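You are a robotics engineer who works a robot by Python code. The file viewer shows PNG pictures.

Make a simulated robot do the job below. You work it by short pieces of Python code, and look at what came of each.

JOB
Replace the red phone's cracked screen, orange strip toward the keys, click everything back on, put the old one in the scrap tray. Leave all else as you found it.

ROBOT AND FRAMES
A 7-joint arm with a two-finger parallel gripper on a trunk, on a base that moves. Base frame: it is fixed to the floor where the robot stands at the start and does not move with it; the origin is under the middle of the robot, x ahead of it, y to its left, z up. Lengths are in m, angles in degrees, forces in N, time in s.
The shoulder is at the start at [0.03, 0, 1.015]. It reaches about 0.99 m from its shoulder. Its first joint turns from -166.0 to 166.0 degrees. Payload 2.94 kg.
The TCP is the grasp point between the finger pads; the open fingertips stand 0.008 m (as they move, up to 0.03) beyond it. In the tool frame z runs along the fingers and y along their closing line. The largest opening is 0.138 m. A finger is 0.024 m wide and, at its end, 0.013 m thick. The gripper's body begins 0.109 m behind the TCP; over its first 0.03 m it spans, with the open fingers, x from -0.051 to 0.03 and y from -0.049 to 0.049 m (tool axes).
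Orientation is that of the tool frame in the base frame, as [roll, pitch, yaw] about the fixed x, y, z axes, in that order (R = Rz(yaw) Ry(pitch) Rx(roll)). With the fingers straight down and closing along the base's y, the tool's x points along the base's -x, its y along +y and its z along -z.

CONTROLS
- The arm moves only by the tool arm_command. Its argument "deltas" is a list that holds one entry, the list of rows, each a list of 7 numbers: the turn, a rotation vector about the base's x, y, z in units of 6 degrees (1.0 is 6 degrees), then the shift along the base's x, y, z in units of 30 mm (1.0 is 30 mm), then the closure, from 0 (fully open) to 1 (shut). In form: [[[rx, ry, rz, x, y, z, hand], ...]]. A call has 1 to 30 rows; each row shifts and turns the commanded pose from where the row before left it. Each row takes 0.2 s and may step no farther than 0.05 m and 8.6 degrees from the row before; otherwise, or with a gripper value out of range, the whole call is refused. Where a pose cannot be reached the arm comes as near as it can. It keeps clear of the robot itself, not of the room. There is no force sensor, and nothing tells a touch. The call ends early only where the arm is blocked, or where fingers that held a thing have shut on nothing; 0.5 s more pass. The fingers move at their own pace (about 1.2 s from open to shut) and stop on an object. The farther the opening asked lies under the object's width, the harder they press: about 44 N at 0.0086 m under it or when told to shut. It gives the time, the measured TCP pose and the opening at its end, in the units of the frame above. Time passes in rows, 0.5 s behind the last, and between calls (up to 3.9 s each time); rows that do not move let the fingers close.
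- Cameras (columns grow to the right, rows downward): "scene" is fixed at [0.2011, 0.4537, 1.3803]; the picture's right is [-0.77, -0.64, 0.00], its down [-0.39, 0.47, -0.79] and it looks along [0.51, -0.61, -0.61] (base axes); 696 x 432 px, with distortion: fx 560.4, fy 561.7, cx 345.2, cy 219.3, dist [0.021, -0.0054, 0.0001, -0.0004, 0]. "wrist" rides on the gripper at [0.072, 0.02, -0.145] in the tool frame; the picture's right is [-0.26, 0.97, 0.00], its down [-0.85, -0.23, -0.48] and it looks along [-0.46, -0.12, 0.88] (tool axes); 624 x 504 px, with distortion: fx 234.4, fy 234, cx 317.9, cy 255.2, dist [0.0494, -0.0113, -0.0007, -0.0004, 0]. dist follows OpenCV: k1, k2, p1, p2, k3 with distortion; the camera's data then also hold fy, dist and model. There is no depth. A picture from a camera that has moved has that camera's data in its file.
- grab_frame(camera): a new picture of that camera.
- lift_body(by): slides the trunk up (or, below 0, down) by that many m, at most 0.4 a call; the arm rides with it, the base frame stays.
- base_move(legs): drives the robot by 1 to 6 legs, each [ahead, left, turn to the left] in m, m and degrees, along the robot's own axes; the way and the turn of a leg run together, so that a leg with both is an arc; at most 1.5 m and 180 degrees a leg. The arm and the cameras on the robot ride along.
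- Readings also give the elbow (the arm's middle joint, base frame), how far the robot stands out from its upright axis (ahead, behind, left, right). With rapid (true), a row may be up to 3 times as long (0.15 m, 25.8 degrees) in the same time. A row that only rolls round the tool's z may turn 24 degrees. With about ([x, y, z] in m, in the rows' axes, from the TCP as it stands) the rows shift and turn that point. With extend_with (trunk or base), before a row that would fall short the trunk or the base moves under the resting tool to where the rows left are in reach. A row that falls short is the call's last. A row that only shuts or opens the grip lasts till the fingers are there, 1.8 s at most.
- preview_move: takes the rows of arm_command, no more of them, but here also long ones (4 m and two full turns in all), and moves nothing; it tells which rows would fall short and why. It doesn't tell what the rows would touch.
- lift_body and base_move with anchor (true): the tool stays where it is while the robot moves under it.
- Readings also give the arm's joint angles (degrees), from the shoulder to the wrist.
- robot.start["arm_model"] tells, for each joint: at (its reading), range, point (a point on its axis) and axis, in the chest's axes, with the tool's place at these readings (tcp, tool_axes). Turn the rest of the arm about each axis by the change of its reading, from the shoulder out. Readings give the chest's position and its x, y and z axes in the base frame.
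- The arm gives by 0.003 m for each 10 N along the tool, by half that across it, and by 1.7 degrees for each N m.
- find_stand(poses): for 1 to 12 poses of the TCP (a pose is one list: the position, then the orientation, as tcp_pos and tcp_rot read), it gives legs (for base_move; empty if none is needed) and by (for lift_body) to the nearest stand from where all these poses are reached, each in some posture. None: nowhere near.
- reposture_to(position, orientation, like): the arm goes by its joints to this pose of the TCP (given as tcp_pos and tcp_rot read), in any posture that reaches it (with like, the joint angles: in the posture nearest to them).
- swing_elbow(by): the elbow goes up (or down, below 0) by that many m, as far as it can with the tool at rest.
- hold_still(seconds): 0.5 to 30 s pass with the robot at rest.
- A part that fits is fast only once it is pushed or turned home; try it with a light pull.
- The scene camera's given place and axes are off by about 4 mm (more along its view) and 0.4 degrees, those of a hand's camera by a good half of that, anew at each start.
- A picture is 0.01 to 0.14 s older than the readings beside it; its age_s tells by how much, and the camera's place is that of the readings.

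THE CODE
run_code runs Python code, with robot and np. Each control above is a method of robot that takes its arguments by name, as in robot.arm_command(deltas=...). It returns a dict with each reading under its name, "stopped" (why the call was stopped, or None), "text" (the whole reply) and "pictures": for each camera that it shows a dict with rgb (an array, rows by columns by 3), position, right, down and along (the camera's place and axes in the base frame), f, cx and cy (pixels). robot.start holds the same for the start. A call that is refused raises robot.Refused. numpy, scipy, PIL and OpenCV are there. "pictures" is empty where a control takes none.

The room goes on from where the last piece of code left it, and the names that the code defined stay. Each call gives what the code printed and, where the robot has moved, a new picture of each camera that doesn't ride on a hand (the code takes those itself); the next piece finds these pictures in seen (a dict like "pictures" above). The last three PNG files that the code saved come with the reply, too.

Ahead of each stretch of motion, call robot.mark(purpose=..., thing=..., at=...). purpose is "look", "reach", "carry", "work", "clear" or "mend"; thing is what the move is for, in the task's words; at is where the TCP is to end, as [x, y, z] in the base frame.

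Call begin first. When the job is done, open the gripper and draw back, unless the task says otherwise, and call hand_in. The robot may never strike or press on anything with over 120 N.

Request:
begin()

```text
The code runs in /workdir/runs/start0.
time: 0.0
tcp_pos: [0.3351, -0.2718, 0.9811]
tcp_rot: [179.9, 0.0, -180.0]
opening: 0.1381
joint angles: [36.5, 6.6, -5.6, 107.8, 0.7, 65.6, -42.4]
elbow: [0.0899, -0.0505, 1.371]
trunk travel left (down, up): [-0.235, 0.219]
robot x, y, heading: [0.0013, -0.0003, -0.0]
stands out: [0.386, 0.283, 0.283, 0.365]
chest position: [-0.0001, 0.0001, 1.0152]
chest axes: [[1.0, 0.0, 0.0], [0.0, 1.0, 0.0], [0.0, 0.0, 1.0]]
at 0 s; pictures: scene
```

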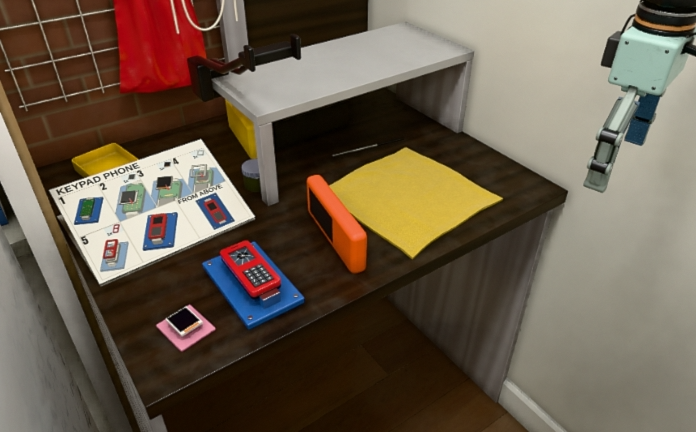

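```python
import numpy as np, cv2
from PIL import Image
print(robot.start.keys())
for k,v in robot.start.items():
    if k not in('pictures',): print(k,v)
p=robot.grab_frame(camera='scene')
print(p.keys()); 
s=p['pictures']['scene']; print({k:v for k,v in s.items() if k!='rgb'})
def crop(rgb,x0,y0,x1,y1,sc,name):
    im=Image.fromarray(np.asarray(rgb).astype(np.uint8)).crop((x0,y0,x1,y1)); im=im.resize((int((x1-x0)*sc),int((y1-y0)*sc)),Image.LANCZOS); im.save(name)
crop(s['rgb'],40,130,270,290,5,'a.png')
crop(s['rgb'],140,220,320,360,6,'b.png')
w=robot.grab_frame(camera='wrist')['pictures']['wrist']
print({k:v for k,v in w.items() if k!='rgb'})
Image.fromarray(w['rgb']).save('c.png')
```

```text
dict_keys(['stopped', 'text', 'time', 'tcp_pos', 'tcp_rot', 'opening', 'joint angles', 'elbow', 'trunk travel left (down, up)', 'robot x, y, heading', 'stands out', 'chest position', 'chest axes', 'pictures', 'arm_model'])
stopped None
text time: 0.0
tcp_pos: [0.3351, -0.2718, 0.9811]
tcp_rot: [179.9, 0.0, -180.0]
opening: 0.1381
joint angles: [36.5, 6.6, -5.6, 107.8, 0.7, 65.6, -42.4]
elbow: [0.0899, -0.0505, 1.371]
trunk travel left (down, up): [-0.235, 0.219]
robot x, y, heading: [0.0013, -0.0003, -0.0]
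stands out: [0.386, 0.283, 0.283, 0.365]
chest position: [-0.0001, 0.0001, 1.0152]
chest axes: [[1.0, 0.0, 0.0], [0.0, 1.0, 0.0], [0.0, 0.0, 1.0]]
time 0.0
tcp_pos [0.3351, -0.2718, 0.9811]
tcp_rot [179.9, 0.0, -180.0]
opening 0.1381
joint angles [36.5, 6.6, -5.6, 107.8, 0.7, 65.6, -42.4]
elbow [0.0899, -0.0505, 1.371]
trunk travel left (down, up) [-0.235, 0.219]
robot x, y, heading [0.0013, -0.0003, -0.0]
stands out [0.386, 0.283, 0.283, 0.365]
chest position [-0.0001, 0.0001, 1.0152]
chest axes [[1.0, 0.0, 0.0], [0.0, 1.0, 0.0], [0.0, 0.0, 1.0]]
arm_model {'at': [36.52, 6.65, -5.64, 107.81, 0.7, 65.56, -42.41], 'range': [[-164.0, 164.0], [-84.0, 118.0], [-147.0, 147.0], [2.0, 147.0], [-164.0, 164.0], [-115.0, 115.0], [-172.0, 172.0]], 'point': [[0.03, 0.0, -0.14], [0.03, 0.0, 0.0], [0.0401, -0.0074, 0.1073], [0.0887, -0.0476, 0.3536], [0.1747, -0.1257, 0.3385], [0.3346, -0.2718, 0.24], [0.3346, -0.2719, 0.17]], 'axis': [[0.0, 0.0, -1.0], [0.5952, 0.8036, 0.0], [0.0931, -0.0689, 0.9933], [0.6707, 0.7416, -0.0114], [0.6721, -0.6142, -0.4136], [0.6745, 0.7383, -0.0003], [0.0, -0.0004, -1.0]], 'slides': [False, False, False, False, False, False, False], 'tcp': [0.3346, -0.2719, -0.032], 'tool_axes': [[-1.0, 0.0, 0.0], [0.0, 1.0, -0.0004], [0.0, -0.0004, -1.0]]}
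dict_keys(['stopped', 'text', 'taken', 'pictures'])
{'position': array([0.2011, 0.4537, 1.3803]), 'right': array([-0.7694, -0.6388,  0.    ]), 'down': array([-0.3884,  0.4678, -0.7939]), 'along': array([ 0.5072, -0.6108, -0.608 ]), 'f': 560.4, 'cx': 345.2, 'cy': 219.3, 'fy': 561.7, 'dist': array([ 0.021 , -0.0054,  0.0001, -0.0004,  0.    ]), 'model': 'radial', 'age_s': 0.096}
{'position': array([ 0.2621, -0.2513,  1.1277]), 'right': array([ 2.627e-01,  9.649e-01, -9.000e-04]), 'down': array([ 0.8491, -0.2308,  0.4752]), 'along': array([ 0.4583, -0.1256, -0.8799]), 'f': 234.4, 'cx': 317.9, 'cy': 255.2, 'fy': 234.0, 'dist': array([ 0.0494, -0.0113, -0.0007, -0.0004,  0.    ]), 'model': 'radial', 'age_s': 0.112}
at 0 s; pictures: a.png, b.png, c.png
```

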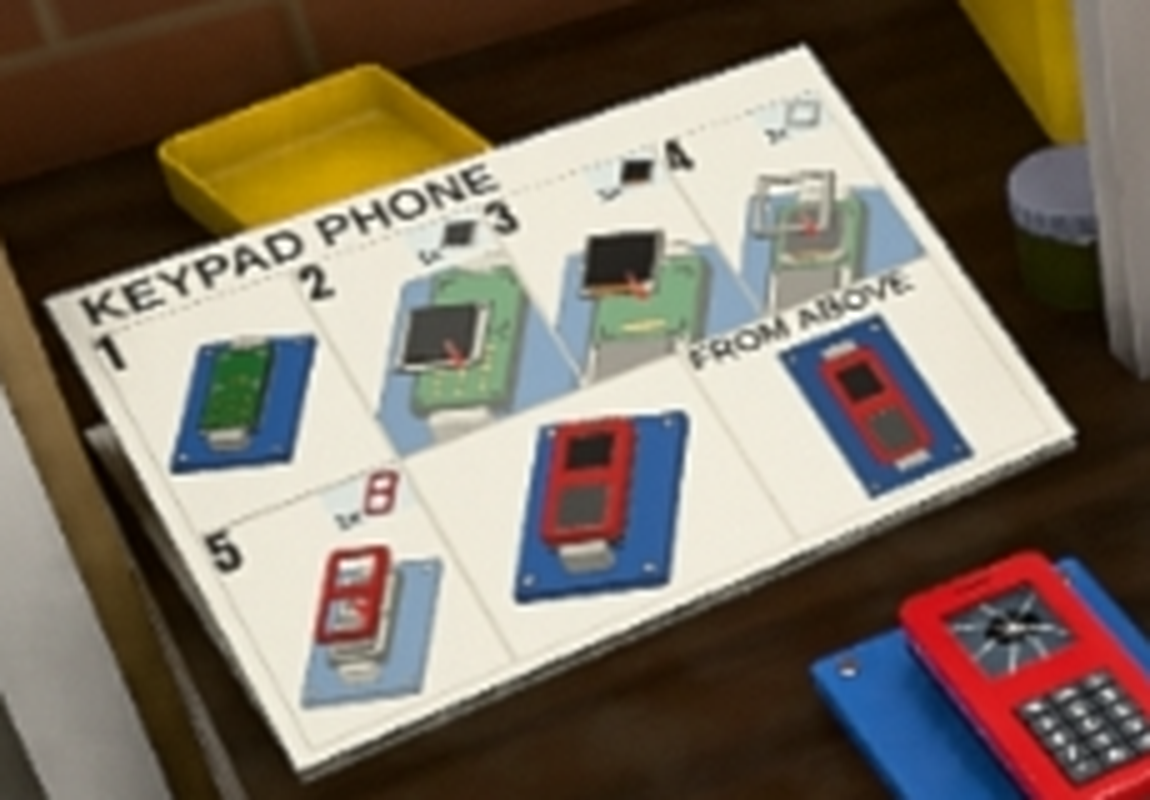

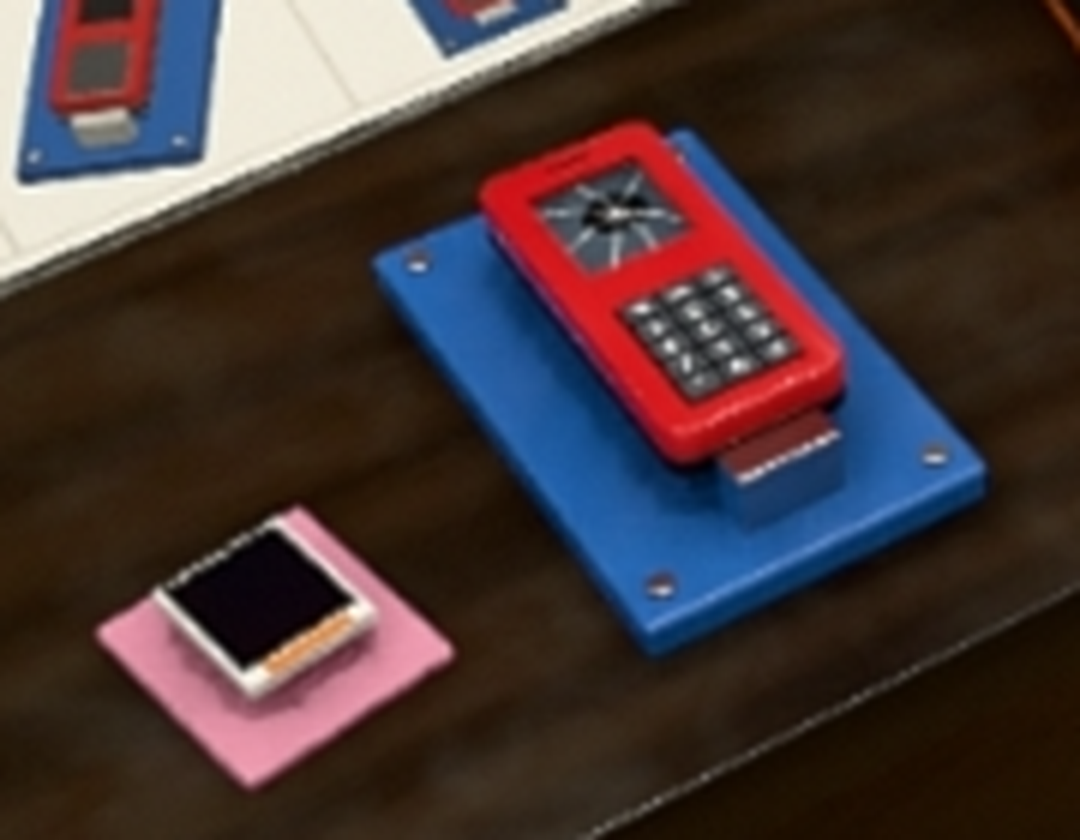

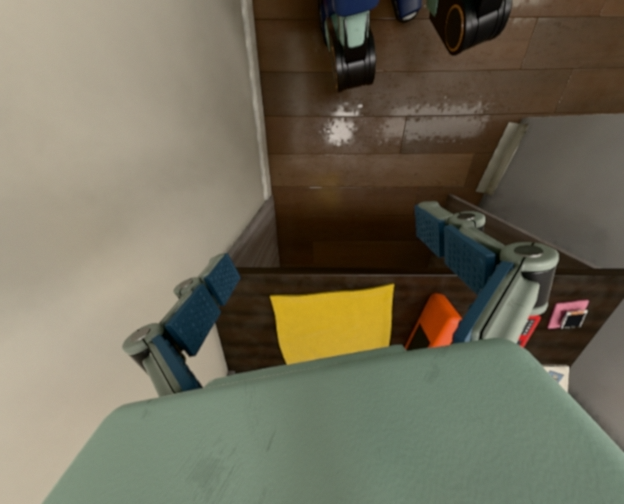

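```python
from scipy.spatial.transform import Rotation as Rot
def K(c): return np.array([[c['f'],0,c['cx']],[0,c.get('fy',c['f']),c['cy']],[0,0,1.]])
def Rc(c):
    R=np.array([c['right'],c['down'],c['along']]).T
    u,s_,vt=np.linalg.svd(R); return u@vt
def ray(c,u,v):
    n=cv2.undistortPoints(np.array([[[u,v]]],float),K(c),np.array(c['dist'],float))[0,0]
    d=Rc(c)@np.array([n[0],n[1],1]); return np.array(c['position'],float),d/np.linalg.norm(d)
def onz(c,u,v,z):
    o,d=ray(c,u,v); return o+d*(z-o[2])/d[2]
def proj(c,P):
    P=np.atleast_2d(np.array(P,float)); X=(P-c['position'])@Rc(c)
    return cv2.projectPoints(X,np.zeros(3),np.zeros(3),K(c),np.array(c['dist'],float))[0][:,0]
def tri(obs):
    A=np.zeros((3,3));b=np.zeros(3)
    for c,u,v in obs:
        o,d=ray(c,u,v);M=np.eye(3)-np.outer(d,d);A+=M;b+=M@o
    P=np.linalg.solve(A,b)
    return P,[np.round(proj(c,P)[0]-[u,v],1) for c,u,v in obs]
np.set_printoptions(precision=4,suppress=True)
s0,w0=s,w
print(tri([(s,502.5,199),(w,271,295.5)]))
print(tri([(s,412.5,258),(w,394.5,284.5)]))
def avg(cam,n=6):
    ps=[robot.grab_frame(camera=cam)['pictures'][cam] for i in range(n)]
    c=dict(ps[-1]); c['rgb']=np.mean([p['rgb'].astype(float) for p in ps],0).round().astype(np.uint8); return c
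s0=avg('scene',10); w0=avg('wrist',10)
crop(w0['rgb'],500,270,624,400,8,'a.png')
crop(s0['rgb'],0,0,696,432,2,'b.png')
crop(s0['rgb'],50,135,240,285,7,'c.png')
```

```text
(array([ 0.5301, -0.4234,  0.7474]), [array([1.2, 1.9]), array([0.1, 2.1])])
(array([ 0.572 , -0.1763,  0.7409]), [array([1. , 1.5]), array([0.2, 1.5])])
at 0 s; pictures: a.png, b.png, c.png
```

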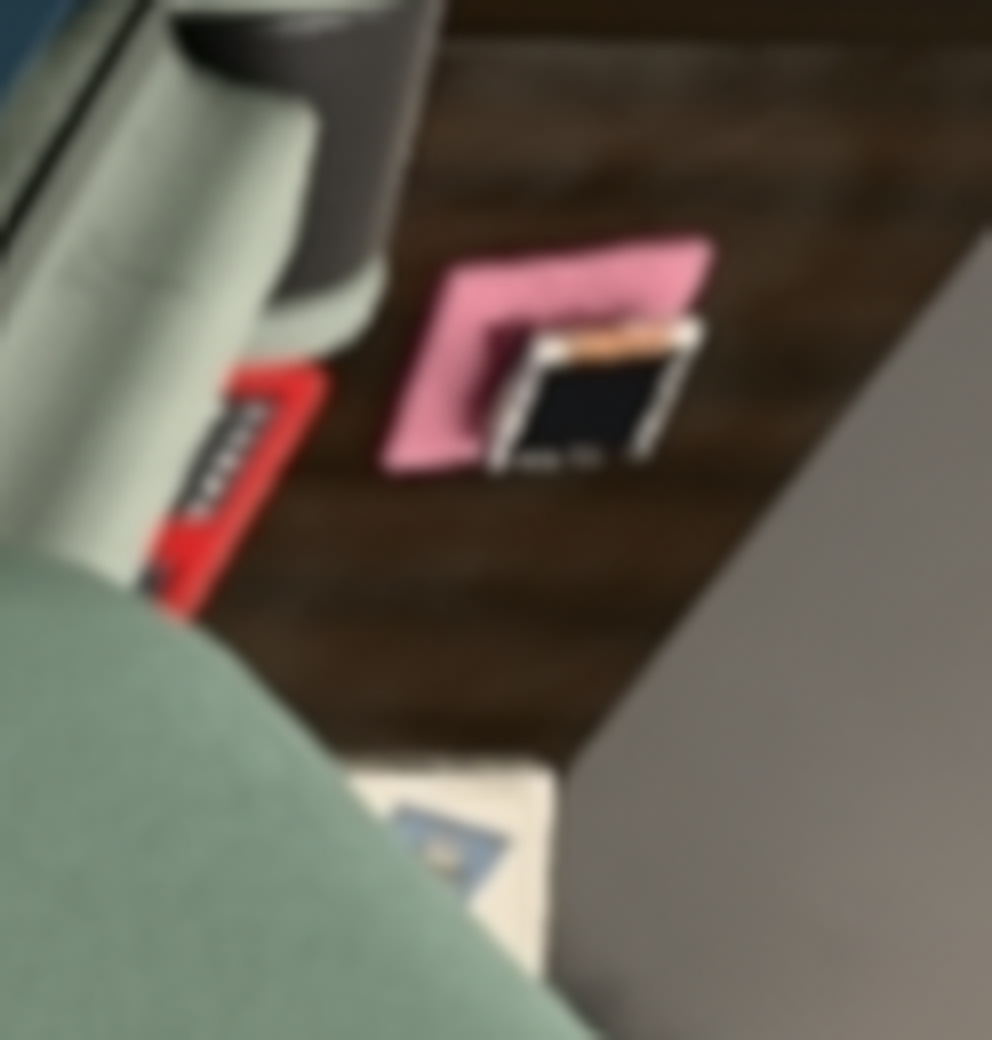

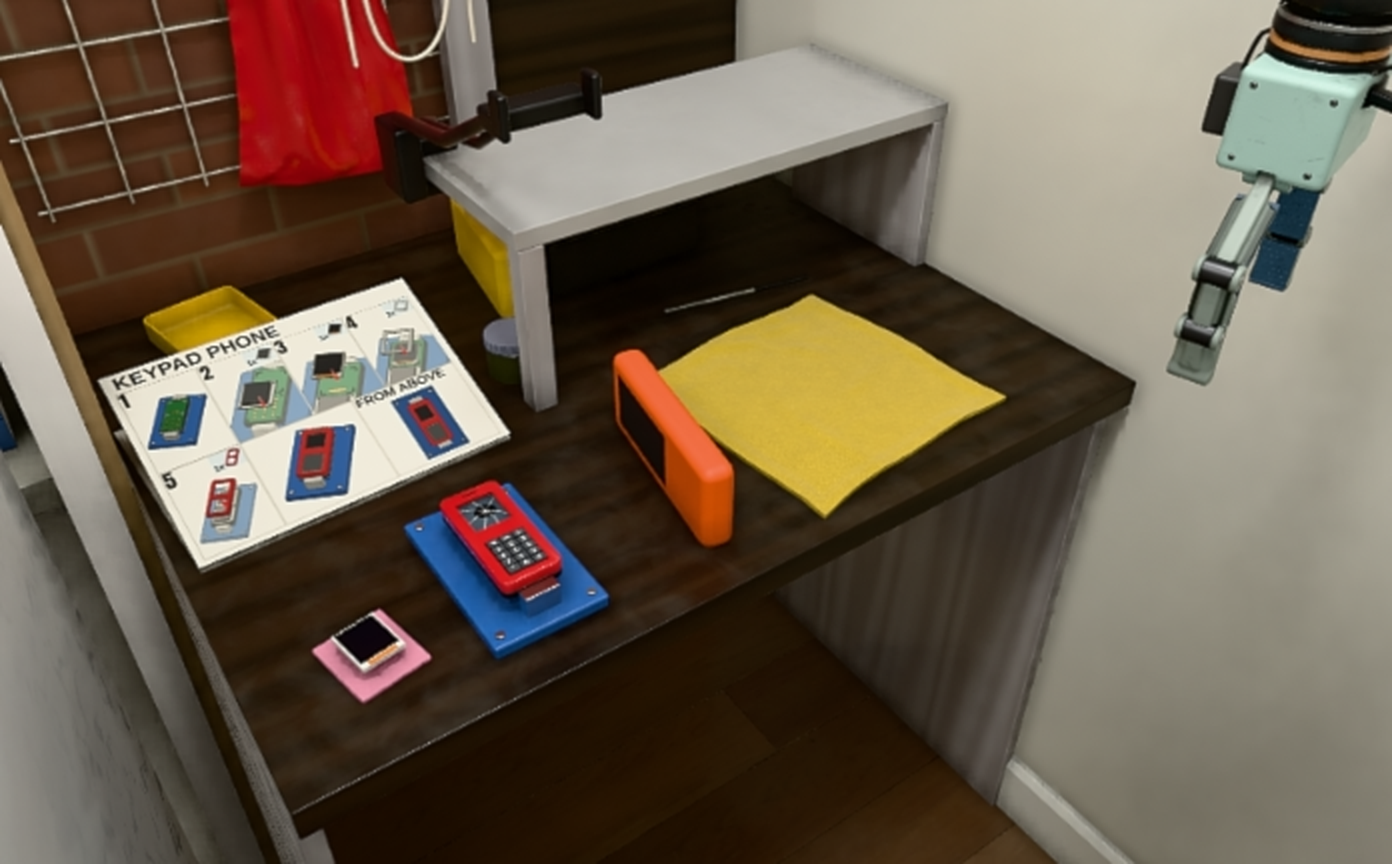

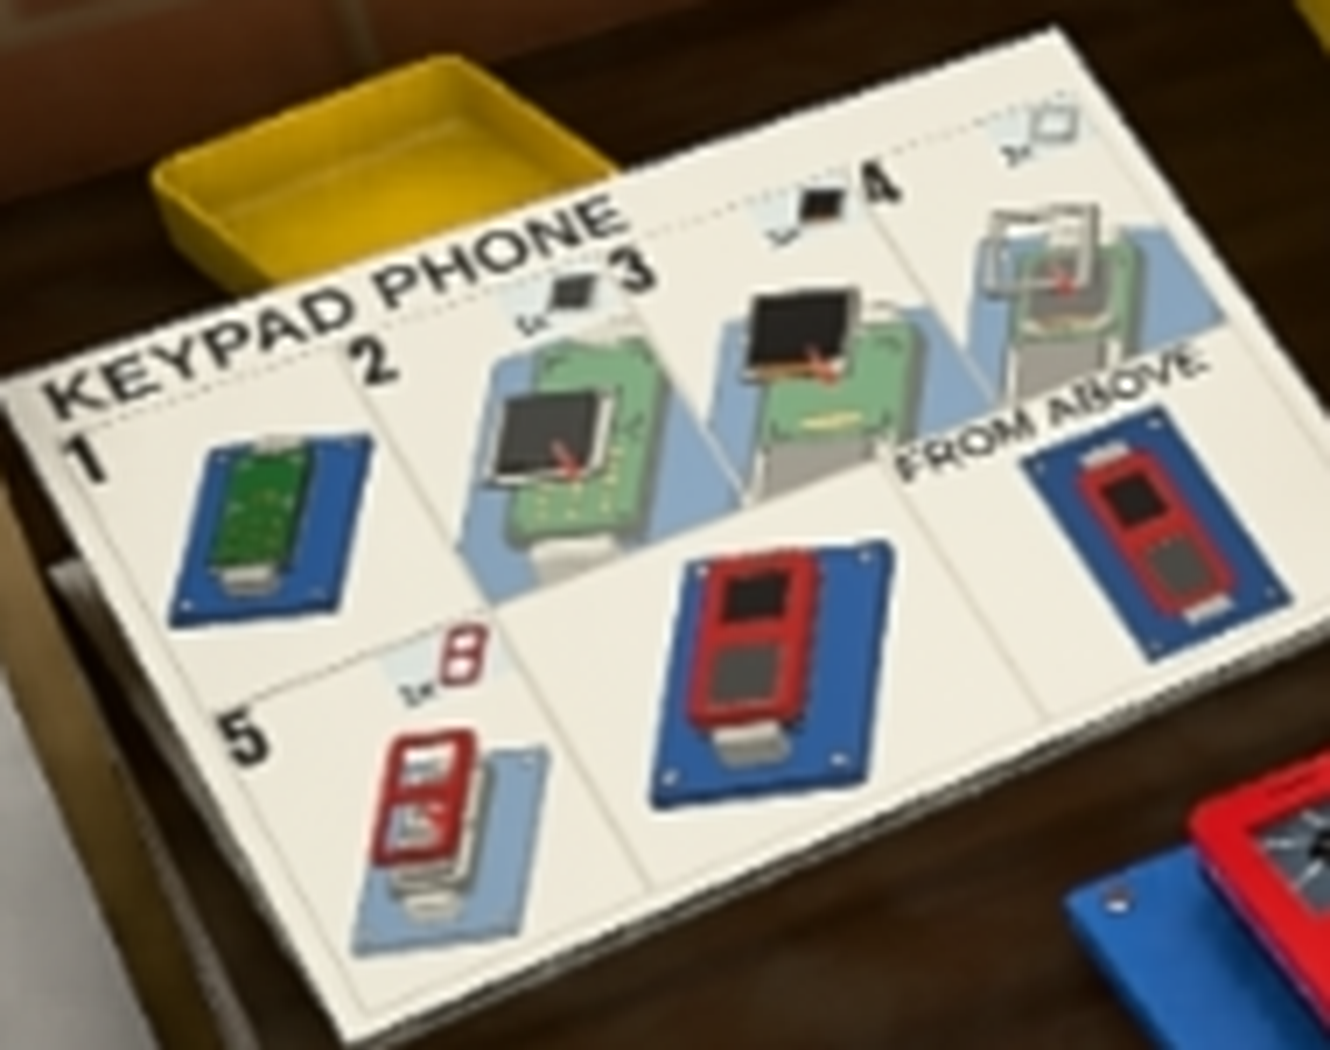

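```python
B=lambda x,y:(140+x/6-0.5,220+y/6-0.5)
W=lambda x,y:(500+x/8-.5,270+y/8-.5)
print('pink',tri([(s0,*B(457,655)),(w0,*W(450,268))]))
print('pink',tri([(s0,*B(250,788)),(w0,*W(715,240))]))
print('pink',tri([(s0,*B(298,505)),(w0,*W(382,472))]))
print('scr',tri([(s0,*B(378,612)),(w0,*W(535,340))]))
print('scr',tri([(s0,*B(250,692)),(w0,*W(703,320))]))
print('scr',tri([(s0,*B(282,515)),(w0,*W(493,470))]))
print('phone',tri([(s0,*B(672,432)),(w0,*W(330,372))]))
zt=0.745
for n,(x,y),z in [('blue',(652,635),.755),('blue',(988,467),.755),('blue',(688,128),.755),('blue',(372,258),.755),('ph',(675,435),.785),('ph',(848,350),.785),('ph',(645,115),.785),('ph',(472,188),.785)]:
    print(n,onz(s0,*B(x,y),z))
for n,(x,y),z in [('tray',(144,320),.77),('tray',(230,285),.77),('tray',(275,318),.77),('card',(200,570),.75),('card',(510,437),.75),('cardtop',(402,278),.80),('cardtop',(98,378),.80),('orange',(712,547),zt),('orange',(735,535),zt),('orangetop',(625,352),.82),('orangetop',(720,475),.82),('leg',(538,412),zt),('edge',(295,815),zt),('edge',(1135,383),zt),('back',(75,338),zt)]:
    print(n,onz(s0,x/2,y/2,z))
```

```text
pink (array([0.7127, 0.1394, 0.7326]), [array([1.4, 2.9]), array([0.6, 2.3])])
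pink (array([0.7175, 0.1988, 0.7338]), [array([1.4, 2.9]), array([0.7, 2.3])])
pink (array([0.784 , 0.1333, 0.7342]), [array([1.1, 2.6]), array([0.6, 2.2])])
scr (array([0.7275, 0.1498, 0.7467]), [array([1.4, 2.9]), array([0.7, 2.4])])
scr (array([0.7296, 0.1865, 0.7478]), [array([1.5, 3.2]), array([0.8, 2.6])])
scr (array([0.7705, 0.1456, 0.7493]), [array([1.2, 2.8]), array([0.7, 2.3])])
phone (array([0.6944, 0.0778, 0.7743]), [array([1.5, 3.2]), array([0.8, 2.8])])
blue [0.669  0.1135 0.755 ]
blue [0.6447 0.0192 0.755 ]
blue [ 0.8056 -0.0254  0.755 ]
blue [0.8314 0.0692 0.755 ]
ph [0.6909 0.0816 0.785 ]
ph [0.6795 0.0324 0.785 ]
ph [0.79   0.0013 0.785 ]
ph [0.8028 0.0523 0.785 ]
tray [1.2726 0.0463 0.77  ]
tray [ 1.2691 -0.0508  0.77  ]
tray [ 1.173  -0.0421  0.77  ]
card [0.9183 0.2034 0.75  ]
card [ 0.8569 -0.0747  0.75  ]
cardtop [ 1.0927 -0.1487  0.8   ]
cardtop [1.1579 0.1455 0.8   ]
orange [ 0.6232 -0.0827  0.745 ]
orange [ 0.6176 -0.1064  0.745 ]
orangetop [ 0.7974 -0.1709  0.82  ]
orangetop [ 0.6204 -0.0878  0.82  ]
leg [ 0.8706 -0.1232  0.745 ]
edge [0.6726 0.2858 0.745 ]
edge [ 0.449  -0.5365  0.745 ]
back [1.3378 0.0943 0.745 ]
at 0 s; pictures: none, as the robot has not moved
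```

```python
g=(255*(s0['rgb']/255.)**0.5).astype(np.uint8)
crop(g,0,0,696,432,2,'a.png')
g=(255*(w0['rgb']/255.)**0.6).astype(np.uint8)
crop(g,0,0,624,400,2.2,'b.png')
def toolR(head,tilt=0,flip=False):
    R=Rot.from_euler('xyz',[180,0,180],degrees=True)
    if flip: R=Rot.from_euler('z',180,degrees=True)*R
    return Rot.from_euler('z',head,degrees=True)*Rot.from_euler('y',-tilt,degrees=True)*R
def pose(p,R): return [float(x) for x in p]+[float(x) for x in R.as_euler('xyz',degrees=True)]
ph=pose([.75,.04,.80],toolR(-15)); pad=pose([.75,.167,.78],toolR(-5))
print(robot.find_stand(poses=[ph,pad])['text'])
for t in (0,10,20,30,45):
    print(t,robot.find_stand(poses=[ph,pad,pose([1.23,0,.79],toolR(0,t))])['text'])
for z in (.80,.82,.84):
    a=onz(s0,201,139,z);b=onz(s0,48.5,189,z);print(z,a,b,np.linalg.norm(a-b))
a=onz(s0,255,218,.74);b=onz(s0,100,284,.74);print(a,b,np.linalg.norm(a-b))
print(onz(w0,355,88,0.05),onz(w0,405,18,0.05),onz(w0,470,30,0.05))
```

```text
legs: [[0.225, 0.0, 0.0]]
by: 0.0
0 legs: [[0.6, -0.075, 0.0]]
by: -0.2
10 legs: [[0.6, -0.075, 0.0]]
by: -0.2
20 legs: [[0.6, -0.075, 0.0]]
by: -0.2
30 legs: [[0.525, 0.0, 0.0]]
by: -0.2
45 legs: [[0.45, 0.075, 0.0]]
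by: 0.0
0.8 [ 1.0927 -0.1487  0.8   ] [1.1586 0.1461 0.8   ] 0.30197582887614677
0.82 [ 1.062  -0.1279  0.82  ] [1.1256 0.1567 0.82  ] 0.2915682524888938
0.84 [ 1.0313 -0.1071  0.84  ] [1.0926 0.1673 0.84  ] 0.2811606761016407
[ 0.8685 -0.0841  0.74  ] [0.9318 0.1982 0.74  ] 0.2893189716356151
[ 0.1788 -0.0868  0.05  ] [0.0422 0.1049 0.05  ] [0.1313 0.3102 0.05  ]
at 0 s; pictures: scene, a.png, b.png
```

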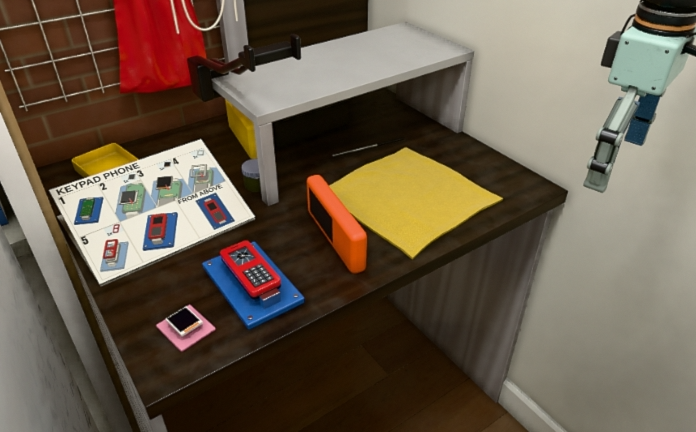

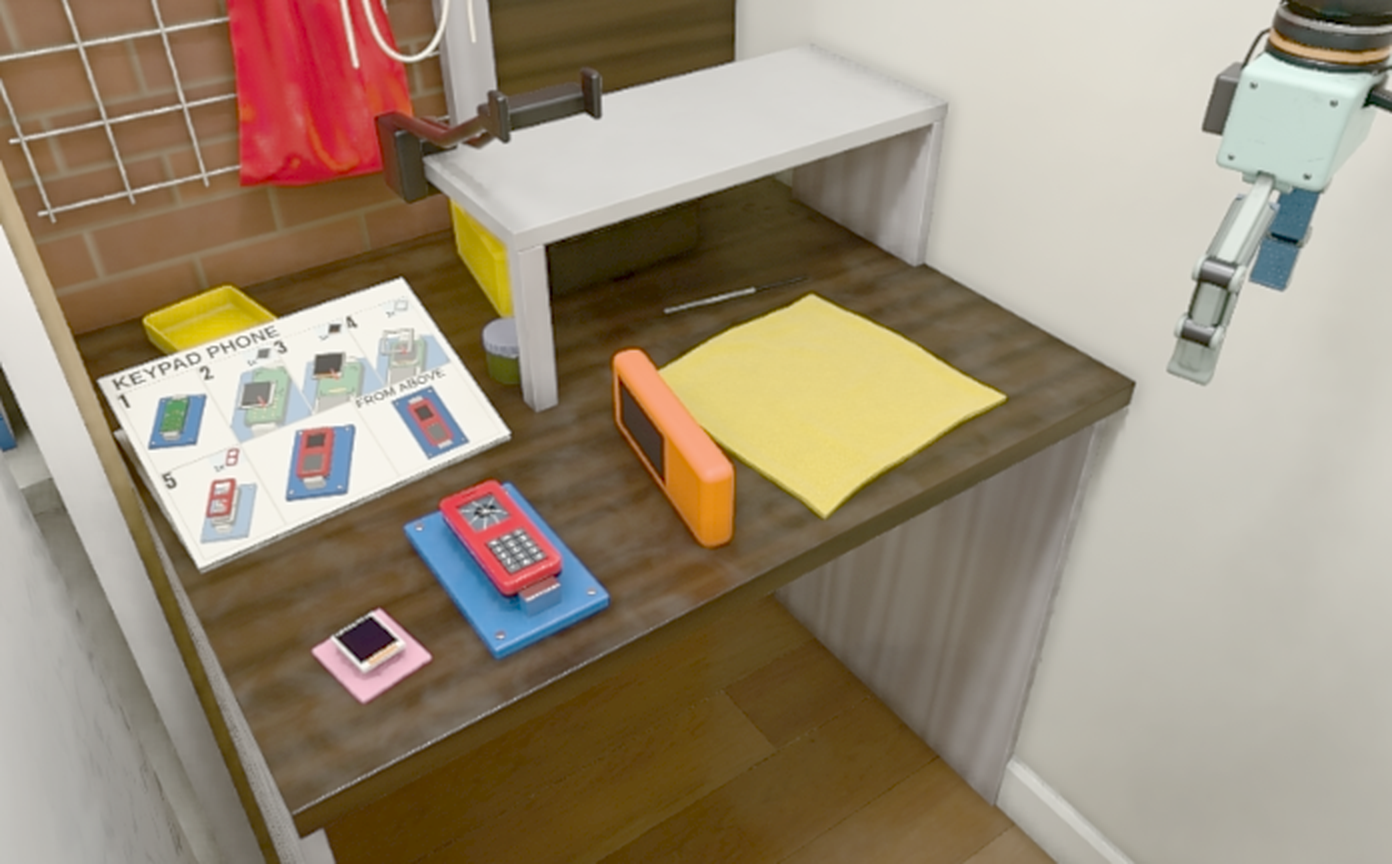

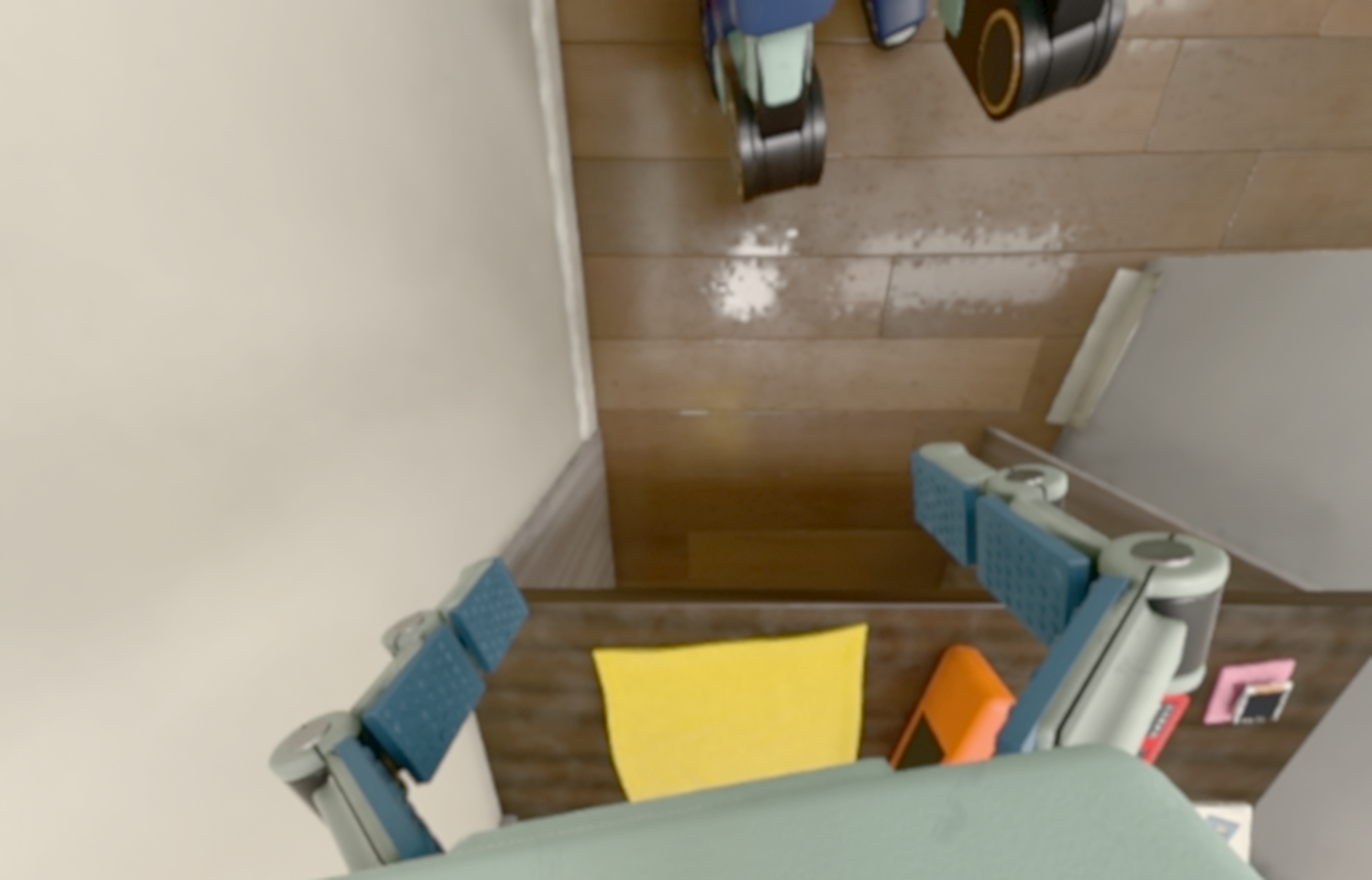

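```python
nd=np.array([np.cos(np.radians(-15.2)),np.sin(np.radians(-15.2)),0]); nl=np.array([-nd[1],nd[0],0])
def dl(P): return np.round([P@nd,P@nl,P[2]],3)
for n,(x,y) in [('panel',(1150,262)),('foot',(1118,270)),('foot',(1047,420)),('deskL',(990,430)),('deskR',(597,432)),('wall',(555,0))]:
    P=onz(w0,x/2.2,y/2.2,0);print(n,P,dl(P))
for x,y in [(520,600),(1300,600)]:
    P=onz(w0,x/2.2,y/2.2,.735);print('edge',P,dl(P))
for n,(x,y),z in [('tray',(144,320),.76),('tray',(230,285),.76),('tray',(275,318),.76),('shelfFL',(512,237),.90),('shelfBL',(425,160),.90),('leg',(538,412),.735),('back',(75,338),.735),('edge',(295,815),.735),('edge',(1135,383),.735)]:
    P=onz(s0,x/2,y/2,z);print(n,P,dl(P))
st=dict(robot.start)
def Rof(r): return Rot.from_euler('xyz',r['tcp_rot'],degrees=True)
def row_to(p0,R0,p1,R1,h): return list(np.degrees((R1*R0.inv()).as_rotvec())/6)+list((np.array(p1)-p0)/.03)+[h]
for x,t in [(.82,25),(.85,25),(.87,30)]:
    print(robot.preview_move(deltas=[[row_to(np.array(st['tcp_pos']),Rof(st),[x,0,.78],toolR(0,t),0)]])['text'])
```

```text
panel [0.4633 0.5509 0.    ] [0.303 0.653 0.   ]
foot [0.4607 0.4974 0.    ] [0.314 0.601 0.   ]
foot [0.7137 0.3897 0.    ] [0.587 0.563 0.   ]
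deskL [0.7031 0.2759 0.    ] [0.606 0.451 0.   ]
deskR [ 0.4814 -0.5431  0.    ] [ 0.607 -0.398  0.   ]
wall [-0.1466 -0.3686  0.    ] [-0.045 -0.394  0.   ]
edge [ 0.4625 -0.4729  0.735 ] [ 0.57  -0.335  0.735]
edge [0.6395 0.1827 0.735 ] [0.569 0.344 0.735]
tray [1.2901 0.0396 0.76  ] [1.235 0.376 0.76 ]
tray [ 1.2866 -0.0591  0.76  ] [1.257 0.28  0.76 ]
tray [ 1.1889 -0.0502  0.76  ] [1.16  0.263 0.76 ]
shelfFL [ 0.9221 -0.158   0.9   ] [0.931 0.089 0.9  ]
shelfBL [ 1.117  -0.2181  0.9   ] [1.135 0.082 0.9  ]
leg [ 0.8811 -0.1323  0.735 ] [0.885 0.103 0.735]
back [1.3557 0.0886 0.735 ] [1.285 0.441 0.735]
edge [0.68   0.2831 0.735 ] [0.582 0.452 0.735]
edge [ 0.4529 -0.5521  0.735 ] [ 0.582 -0.414  0.735]
every row is in reach
every row is in reach
every row is in reach
at 0 s; pictures: scene
```

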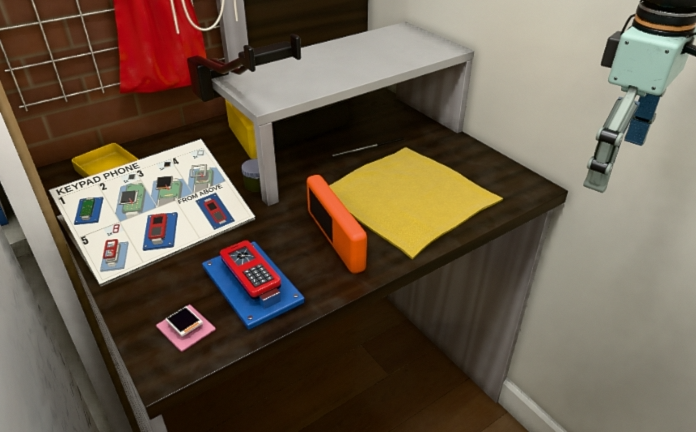

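```python
robot.mark(purpose='reach',thing="red phone's front cover",at=[0.695,-0.272,0.981])
st=robot.base_move(legs=[[0.36,0,0]])
print(st['text'])
w1=avg('wrist',6); s1=avg('scene',4)
print(s1['position'],w1['position'])
crop(w1['rgb'],0,0,624,504,2,'a.png')
```

```text
time: 2.5
tcp_pos: [0.7067, -0.2768, 0.9828]
tcp_rot: [180.0, -0.1, 179.6]
opening: 0.1381
joint angles: [36.5, 6.7, -5.6, 107.8, 0.7, 65.6, -42.4]
elbow: [0.4638, -0.0506, 1.3696]
trunk travel left (down, up): [-0.235, 0.219]
robot x, y, heading: [0.3743, 0.0014, -0.4]
stands out: [0.386, 0.283, 0.283, 0.365]
chest position: [0.3743, -0.0005, 1.014]
chest axes: [[1.0, -0.007, 0.0002], [0.007, 1.0, 0.0], [-0.0002, 0.0, 1.0]]
[0.2011 0.4537 1.3803] [ 0.6363 -0.2554  1.1282]
at 2 s; pictures: scene, a.png
```

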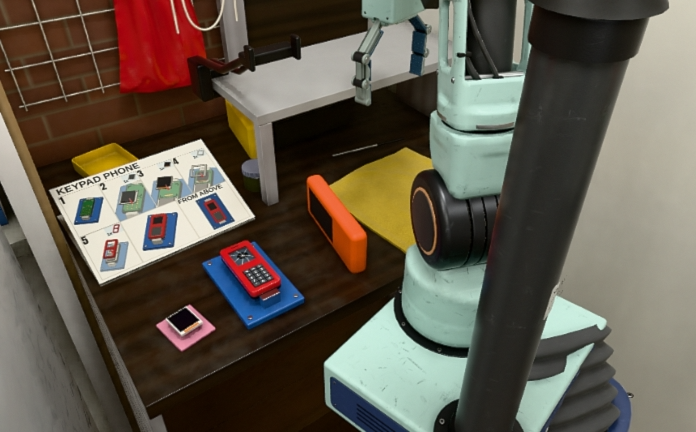

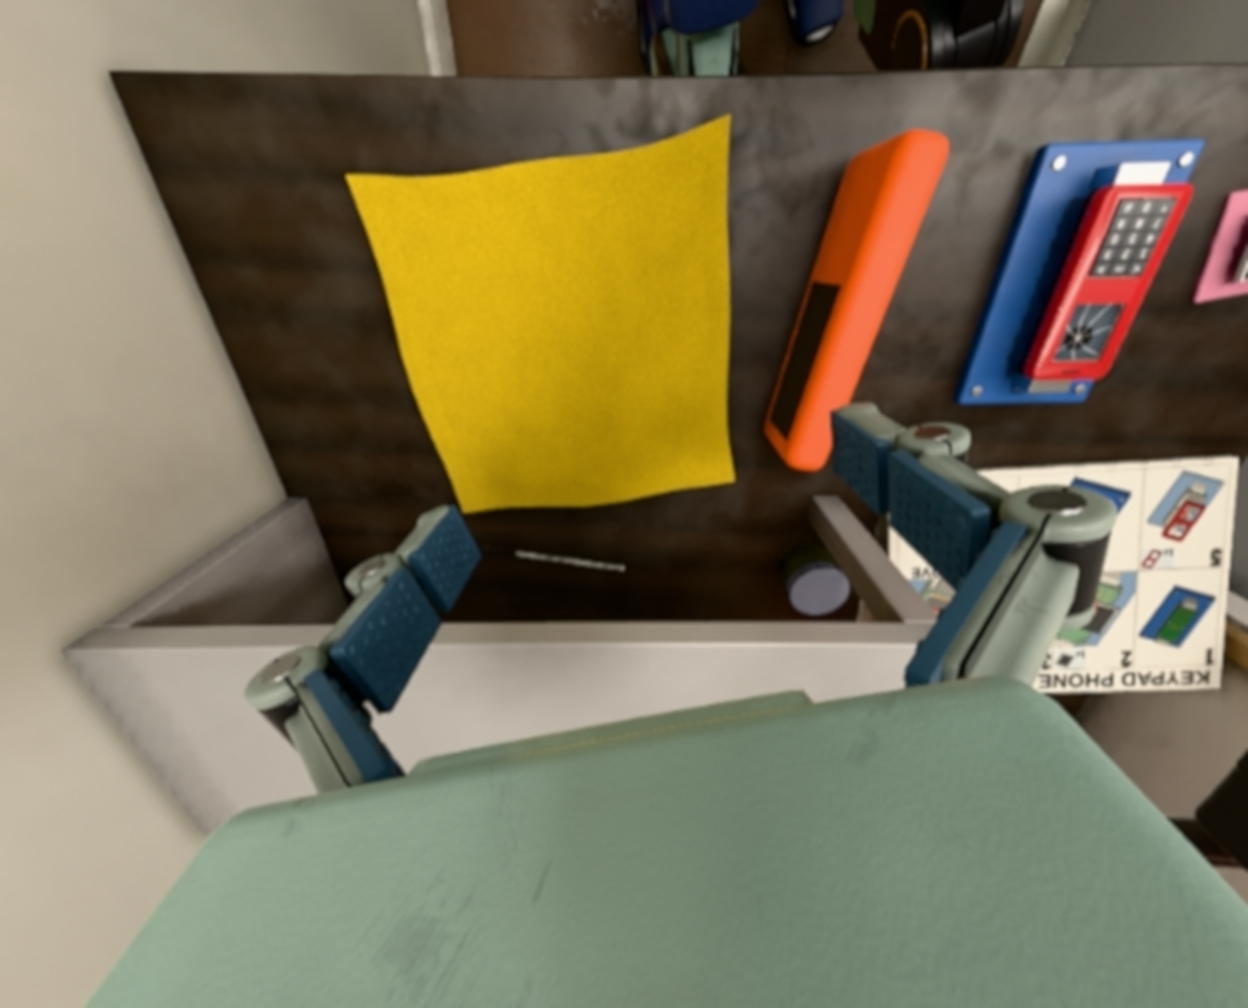

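```python
def zoom(c,x0,y0,x1,y1,sc,name,pts=None,grid=10,gamma=1.0,lines=None):
    rgb=np.asarray(c['rgb'])
    if gamma!=1: rgb=(255*(rgb/255.)**gamma).astype(np.uint8)
    M=np.array([[sc,0,-x0*sc],[0,sc,-y0*sc]],float)
    im=cv2.warpAffine(rgb,M,(int((x1-x0)*sc),int((y1-y0)*sc)),flags=cv2.INTER_CUBIC)
    if pts is not None:
        for u,v in pts: cv2.drawMarker(im,(int(round((u-x0)*sc)),int(round((v-y0)*sc))),(0,255,0),cv2.MARKER_CROSS,12,1)
    if lines is not None:
        for L in lines:
            q=((np.array(L)-[x0,y0])*sc*16).round().astype(np.int32); cv2.polylines(im,[q],True,(0,255,255),1,cv2.LINE_AA,4)
    Image.fromarray(im).save(name)
zoom(w1,470,60,624,210,7,'a.png')
zoom(s0,195,230,315,335,10,'b.png')
```

```text
at 2 s; pictures: a.png, b.png
```

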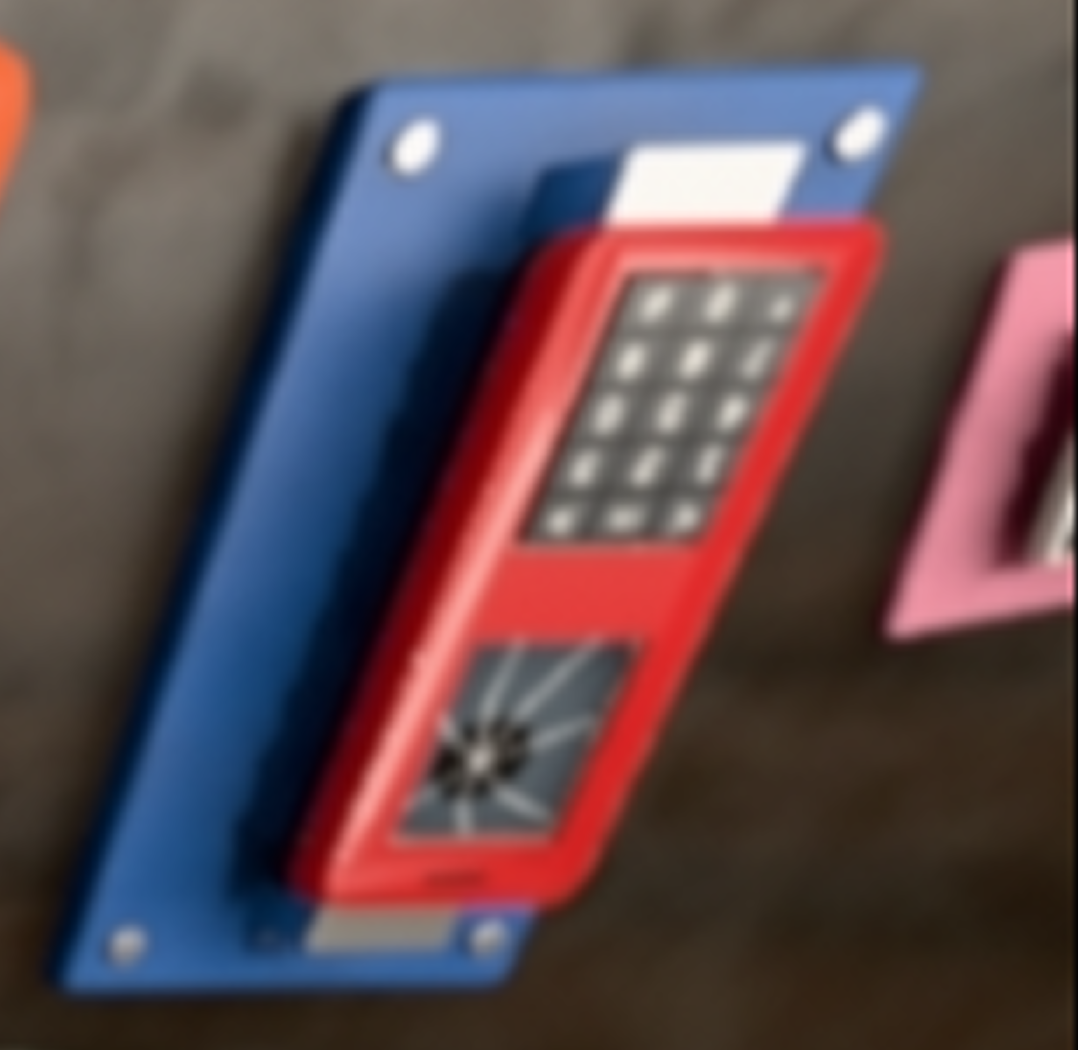

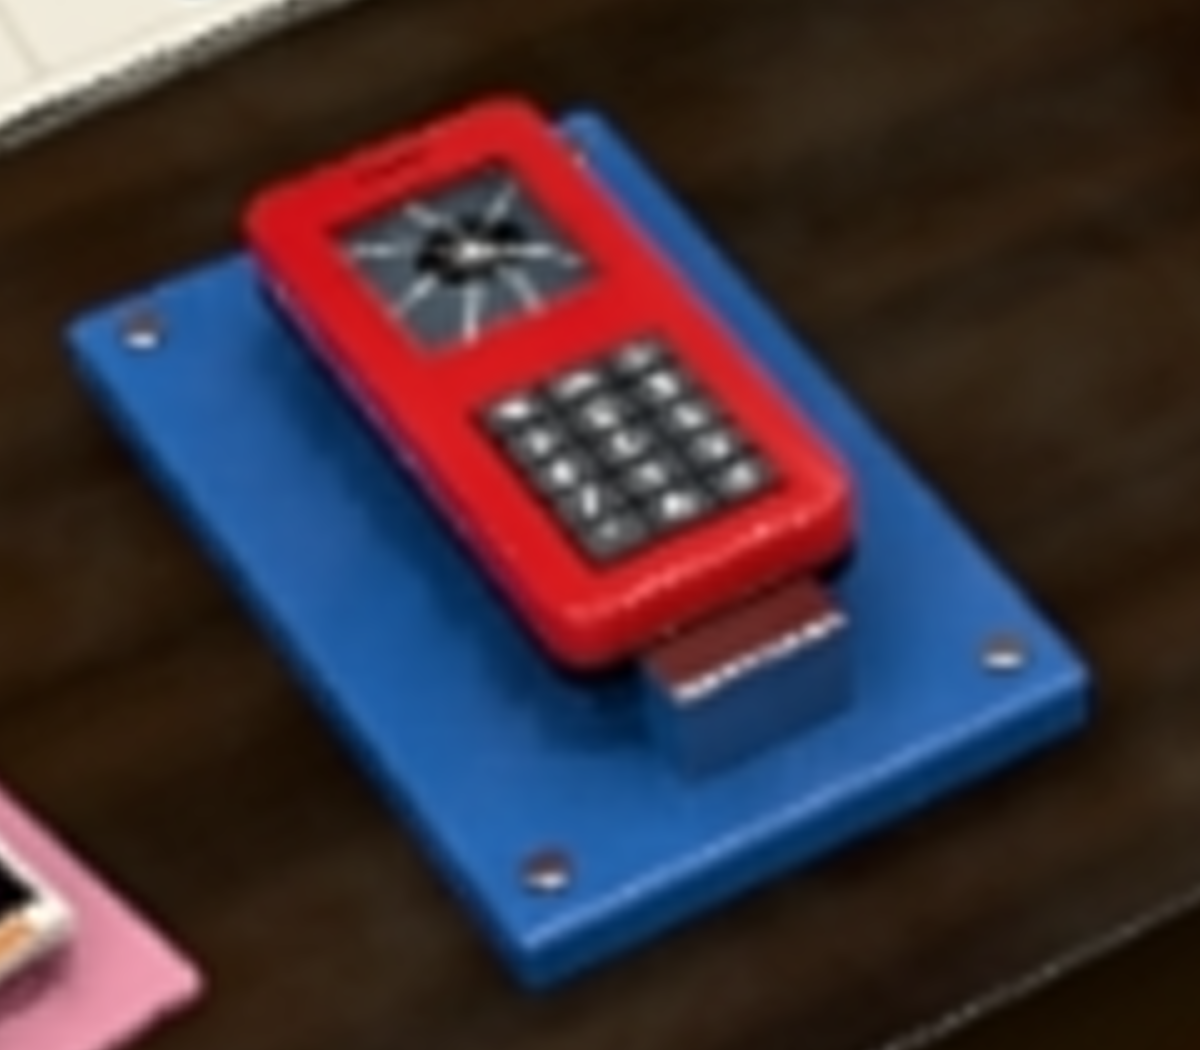

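```python
A1=lambda x,y:(470+x/7,60+y/7); S1=lambda x,y:(195+x/10,230+y/10)
OBS={'scrNR':[('w1',A1(415,147)),('s0',S1(1003,650))],
'scrNL':[('w1',A1(860,133)),('s0',S1(547,868))],
'scrFL':[('w1',A1(488,940)),('s0',S1(142,328))],
'kNR':[('w1',A1(626,268)),('s0',S1(787,480))],
'kNL':[('w1',A1(826,266)),('s0',S1(600,570))],
'kFL':[('w1',A1(700,545)),('s0',S1(470,405))],
'kFR':[('w1',A1(517,546)),('s0',S1(652,326))],
'sNR':[('w1',A1(475,644)),('s0',S1(605,275))],
'sNL':[('w1',A1(648,641)),('s0',S1(428,355))],
'sFL':[('w1',A1(553,840)),('s0',S1(326,228))],
'sFR':[('w1',A1(390,842)),('s0',S1(500,156))],
'crack':[('w1',A1(482,760)),('s0',S1(468,250))]}
CAM={'w1':w1,'s0':s0,'w0':w0}
PT={}
for k,o in OBS.items():
    P,e=tri([(CAM[c],*uv) for c,uv in o]);PT[k]=P;print(k,P,dl(P),e)
```

```text
scrNR [0.6639 0.0185 0.7468] [0.636 0.192 0.747] [array([0.4, 0.5]), array([0.5, 0.2])]
scrNL [0.6849 0.0954 0.7461] [0.636 0.272 0.746] [array([0.7, 0.9]), array([0.8, 0.5])]
scrFL [0.8258 0.0567 0.747 ] [0.782 0.271 0.747] [array([1. , 1.2]), array([1.1, 0.9])]
kNR [0.6914 0.0343 0.7774] [0.658 0.214 0.777] [array([1.1, 1.4]), array([1.2, 0.7])]
kNL [0.7001 0.0664 0.7772] [0.658 0.248 0.777] [array([0.7, 0.9]), array([0.8, 0.5])]
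kFL [0.7415 0.055  0.7784] [0.701 0.247 0.778] [array([0.9, 1.1]), array([0.9, 0.6])]
kFR [0.7326 0.0238 0.7783] [0.701 0.215 0.778] [array([1. , 1.3]), array([1.1, 0.7])]
sNR [0.7485 0.0197 0.7777] [0.717 0.215 0.778] [array([0.9, 1.1]), array([1. , 0.6])]
sNL [0.7569 0.0505 0.777 ] [0.717 0.247 0.777] [array([0.8, 0.9]), array([0.8, 0.6])]
sFL [0.7924 0.0407 0.7772] [0.754 0.247 0.777] [array([0.9, 1.1]), array([0.9, 0.7])]
sFR [0.7838 0.0102 0.7774] [0.754 0.215 0.777] [array([0.9, 1.2]), array([1. , 0.7])]
crack [0.7731 0.0273 0.7742] [0.739 0.229 0.774] [array([1. , 1.2]), array([1. , 0.7])]
at 2 s; pictures: none, as the robot has not moved
```

```python
from scipy.spatial.transform import Slerp
from scipy.interpolate import splprep, splev
CMD={'p':np.array([0.7076,-0.2763,0.9828]),'R':toolR(-0.4),'h':0.0}
LOG=[]
def clos(w): return float(np.clip(1-w/0.138,0,1))
def polyround(P,r=0.03):
    P=[np.array(p,float) for p in P]; out=[P[0]]
    for i in range(1,len(P)-1):
        a,b,c=P[i-1],P[i],P[i+1]; la,lc=np.linalg.norm(a-b),np.linalg.norm(c-b)
        ra=min(r,la*0.5); rc=min(r,lc*0.5)
        A=b+(a-b)/la*ra; C=b+(c-b)/lc*rc
        for t in np.linspace(0,1,12): out.append((1-t)**2*A+2*t*(1-t)*b+t*t*C)
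    out.append(P[-1]); return np.array(out)
def plan(pts,R=None,h=None,v=0.03,n=None,r=0.03,rs=(0,1),hs=(0,1),cmd=None):
    cmd=CMD if cmd is None else cmd
    R=cmd['R'] if R is None else R; h=cmd['h'] if h is None else h
    Q=polyround([cmd['p']]+list(pts),r); L=np.r_[0,np.cumsum(np.linalg.norm(np.diff(Q,axis=0),axis=1))]
    rv=(R*cmd['R'].inv()).as_rotvec()
    if n is None: n=int(max(2,np.ceil(L[-1]/v),np.ceil(np.degrees(np.linalg.norm(rv))/(rs[1]-rs[0])/5)))
    rows=[];pp=cmd['p'].copy();fp=0
    for i in range(1,n+1):
        t=i/n; s_=t*t*(3-2*t)
        p=np.array([np.interp(s_*L[-1],L,Q[:,k]) for k in range(3)])
        f=np.clip((s_-rs[0])/(rs[1]-rs[0]),0,1); g=np.clip((s_-hs[0])/(hs[1]-hs[0]),0,1)
        rows.append([float(x) for x in list(np.degrees(rv)*(f-fp)/6)+list((p-pp)/.03)+[cmd['h']+(h-cmd['h'])*g]]); pp=p;fp=f
    return rows
def after(rows,cmd):
    c={'p':cmd['p'].copy(),'R':cmd['R'],'h':cmd['h']}
    for r_ in rows:
        c['p']=c['p']+np.array(r_[3:6])*.03; c['R']=Rot.from_rotvec(np.radians(np.array(r_[:3])*6))*c['R']; c['h']=r_[6]
    return c
def run(rows):
    global st
    st=robot.arm_command(deltas=[rows]); CMD.update(after(rows,CMD))
    e=np.array(st['tcp_pos'])-CMD['p']; er=np.degrees((Rof(st)*CMD['R'].inv()).as_rotvec())
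    LOG.append((dict(CMD),{k:v for k,v in st.items() if k!='pictures'}))
    print('t',st['time'],'stopped',st['stopped'],'cmd',CMD['p'],'meas',st['tcp_pos'],st['tcp_rot'],'err mm',np.round(e*1000,1),np.round(er,2),'open',st['opening'],'q',st['joint angles'],'chest',st['chest position'])
    if st['stopped']: print(st['text'])
    return st
def go(*a,**k): return run(plan(*a,**k))
def grip(h): return run([[0,0,0,0,0,0,h]])
def shot(name,n=8):
    c=avg('wrist',n); c['cmd']=dict(CMD); c['tcp']=np.array(st['tcp_pos']); c['Rt']=Rof(st); c['open']=st['opening']; c['q']=st['joint angles']; CAM[name]=c; return c
robot.mark(purpose='reach',thing="red phone's front cover",at=[0.742,0.0375,0.865])
go([[0.735,-0.05,0.94],[0.742,0.0375,0.865]],R=toolR(-15.4),h=clos(0.075),r=0.08)
print(st['pictures'].keys())
w2=shot('w2'); print(w2['position'])
crop(w2['rgb'],0,0,624,504,2,'a.png')
```

```text
t 4.9 stopped stopped in row 8: the arm was blocked; the commanded pose is now the measured one cmd [0.742  0.0375 0.865 ] meas [0.7277, -0.1249, 0.9544] [173.4, 1.3, 166.7] err mm [ -14.3 -162.4   89.4] [ 6.07 -2.89  2.17] open 0.0973 q [26.2, -1.2, 0.9, 122.2, 7.9, 59.3, -16.7] chest [0.3758, -0.0037, 1.0145]
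time: 4.9
tcp_pos: [0.7277, -0.1249, 0.9544]
tcp_rot: [173.4, 1.3, 166.7]
opening: 0.0973
joint angles: [26.2, -1.2, 0.9, 122.2, 7.9, 59.3, -16.7]
elbow: [0.4295, -0.0152, 1.375]
joints allow a turn about the tool's z of: [180.0, -150.0]
trunk travel left (down, up): [-0.235, 0.218]
robot x, y, heading: [0.374, -0.003, -0.5]
stands out: [0.402, 0.283, 0.283, 0.283]
chest position: [0.3758, -0.0037, 1.0145]
chest axes: [[0.9999, -0.0101, 0.0001], [0.0101, 0.9999, 0.0008], [-0.0001, -0.0007, 1.0]]
stopped in row 8: the arm was blocked; the commanded pose is now the measured one
dict_keys([])
[ 0.6549 -0.1059  1.0991]
at 5 s; pictures: scene, a.png
```

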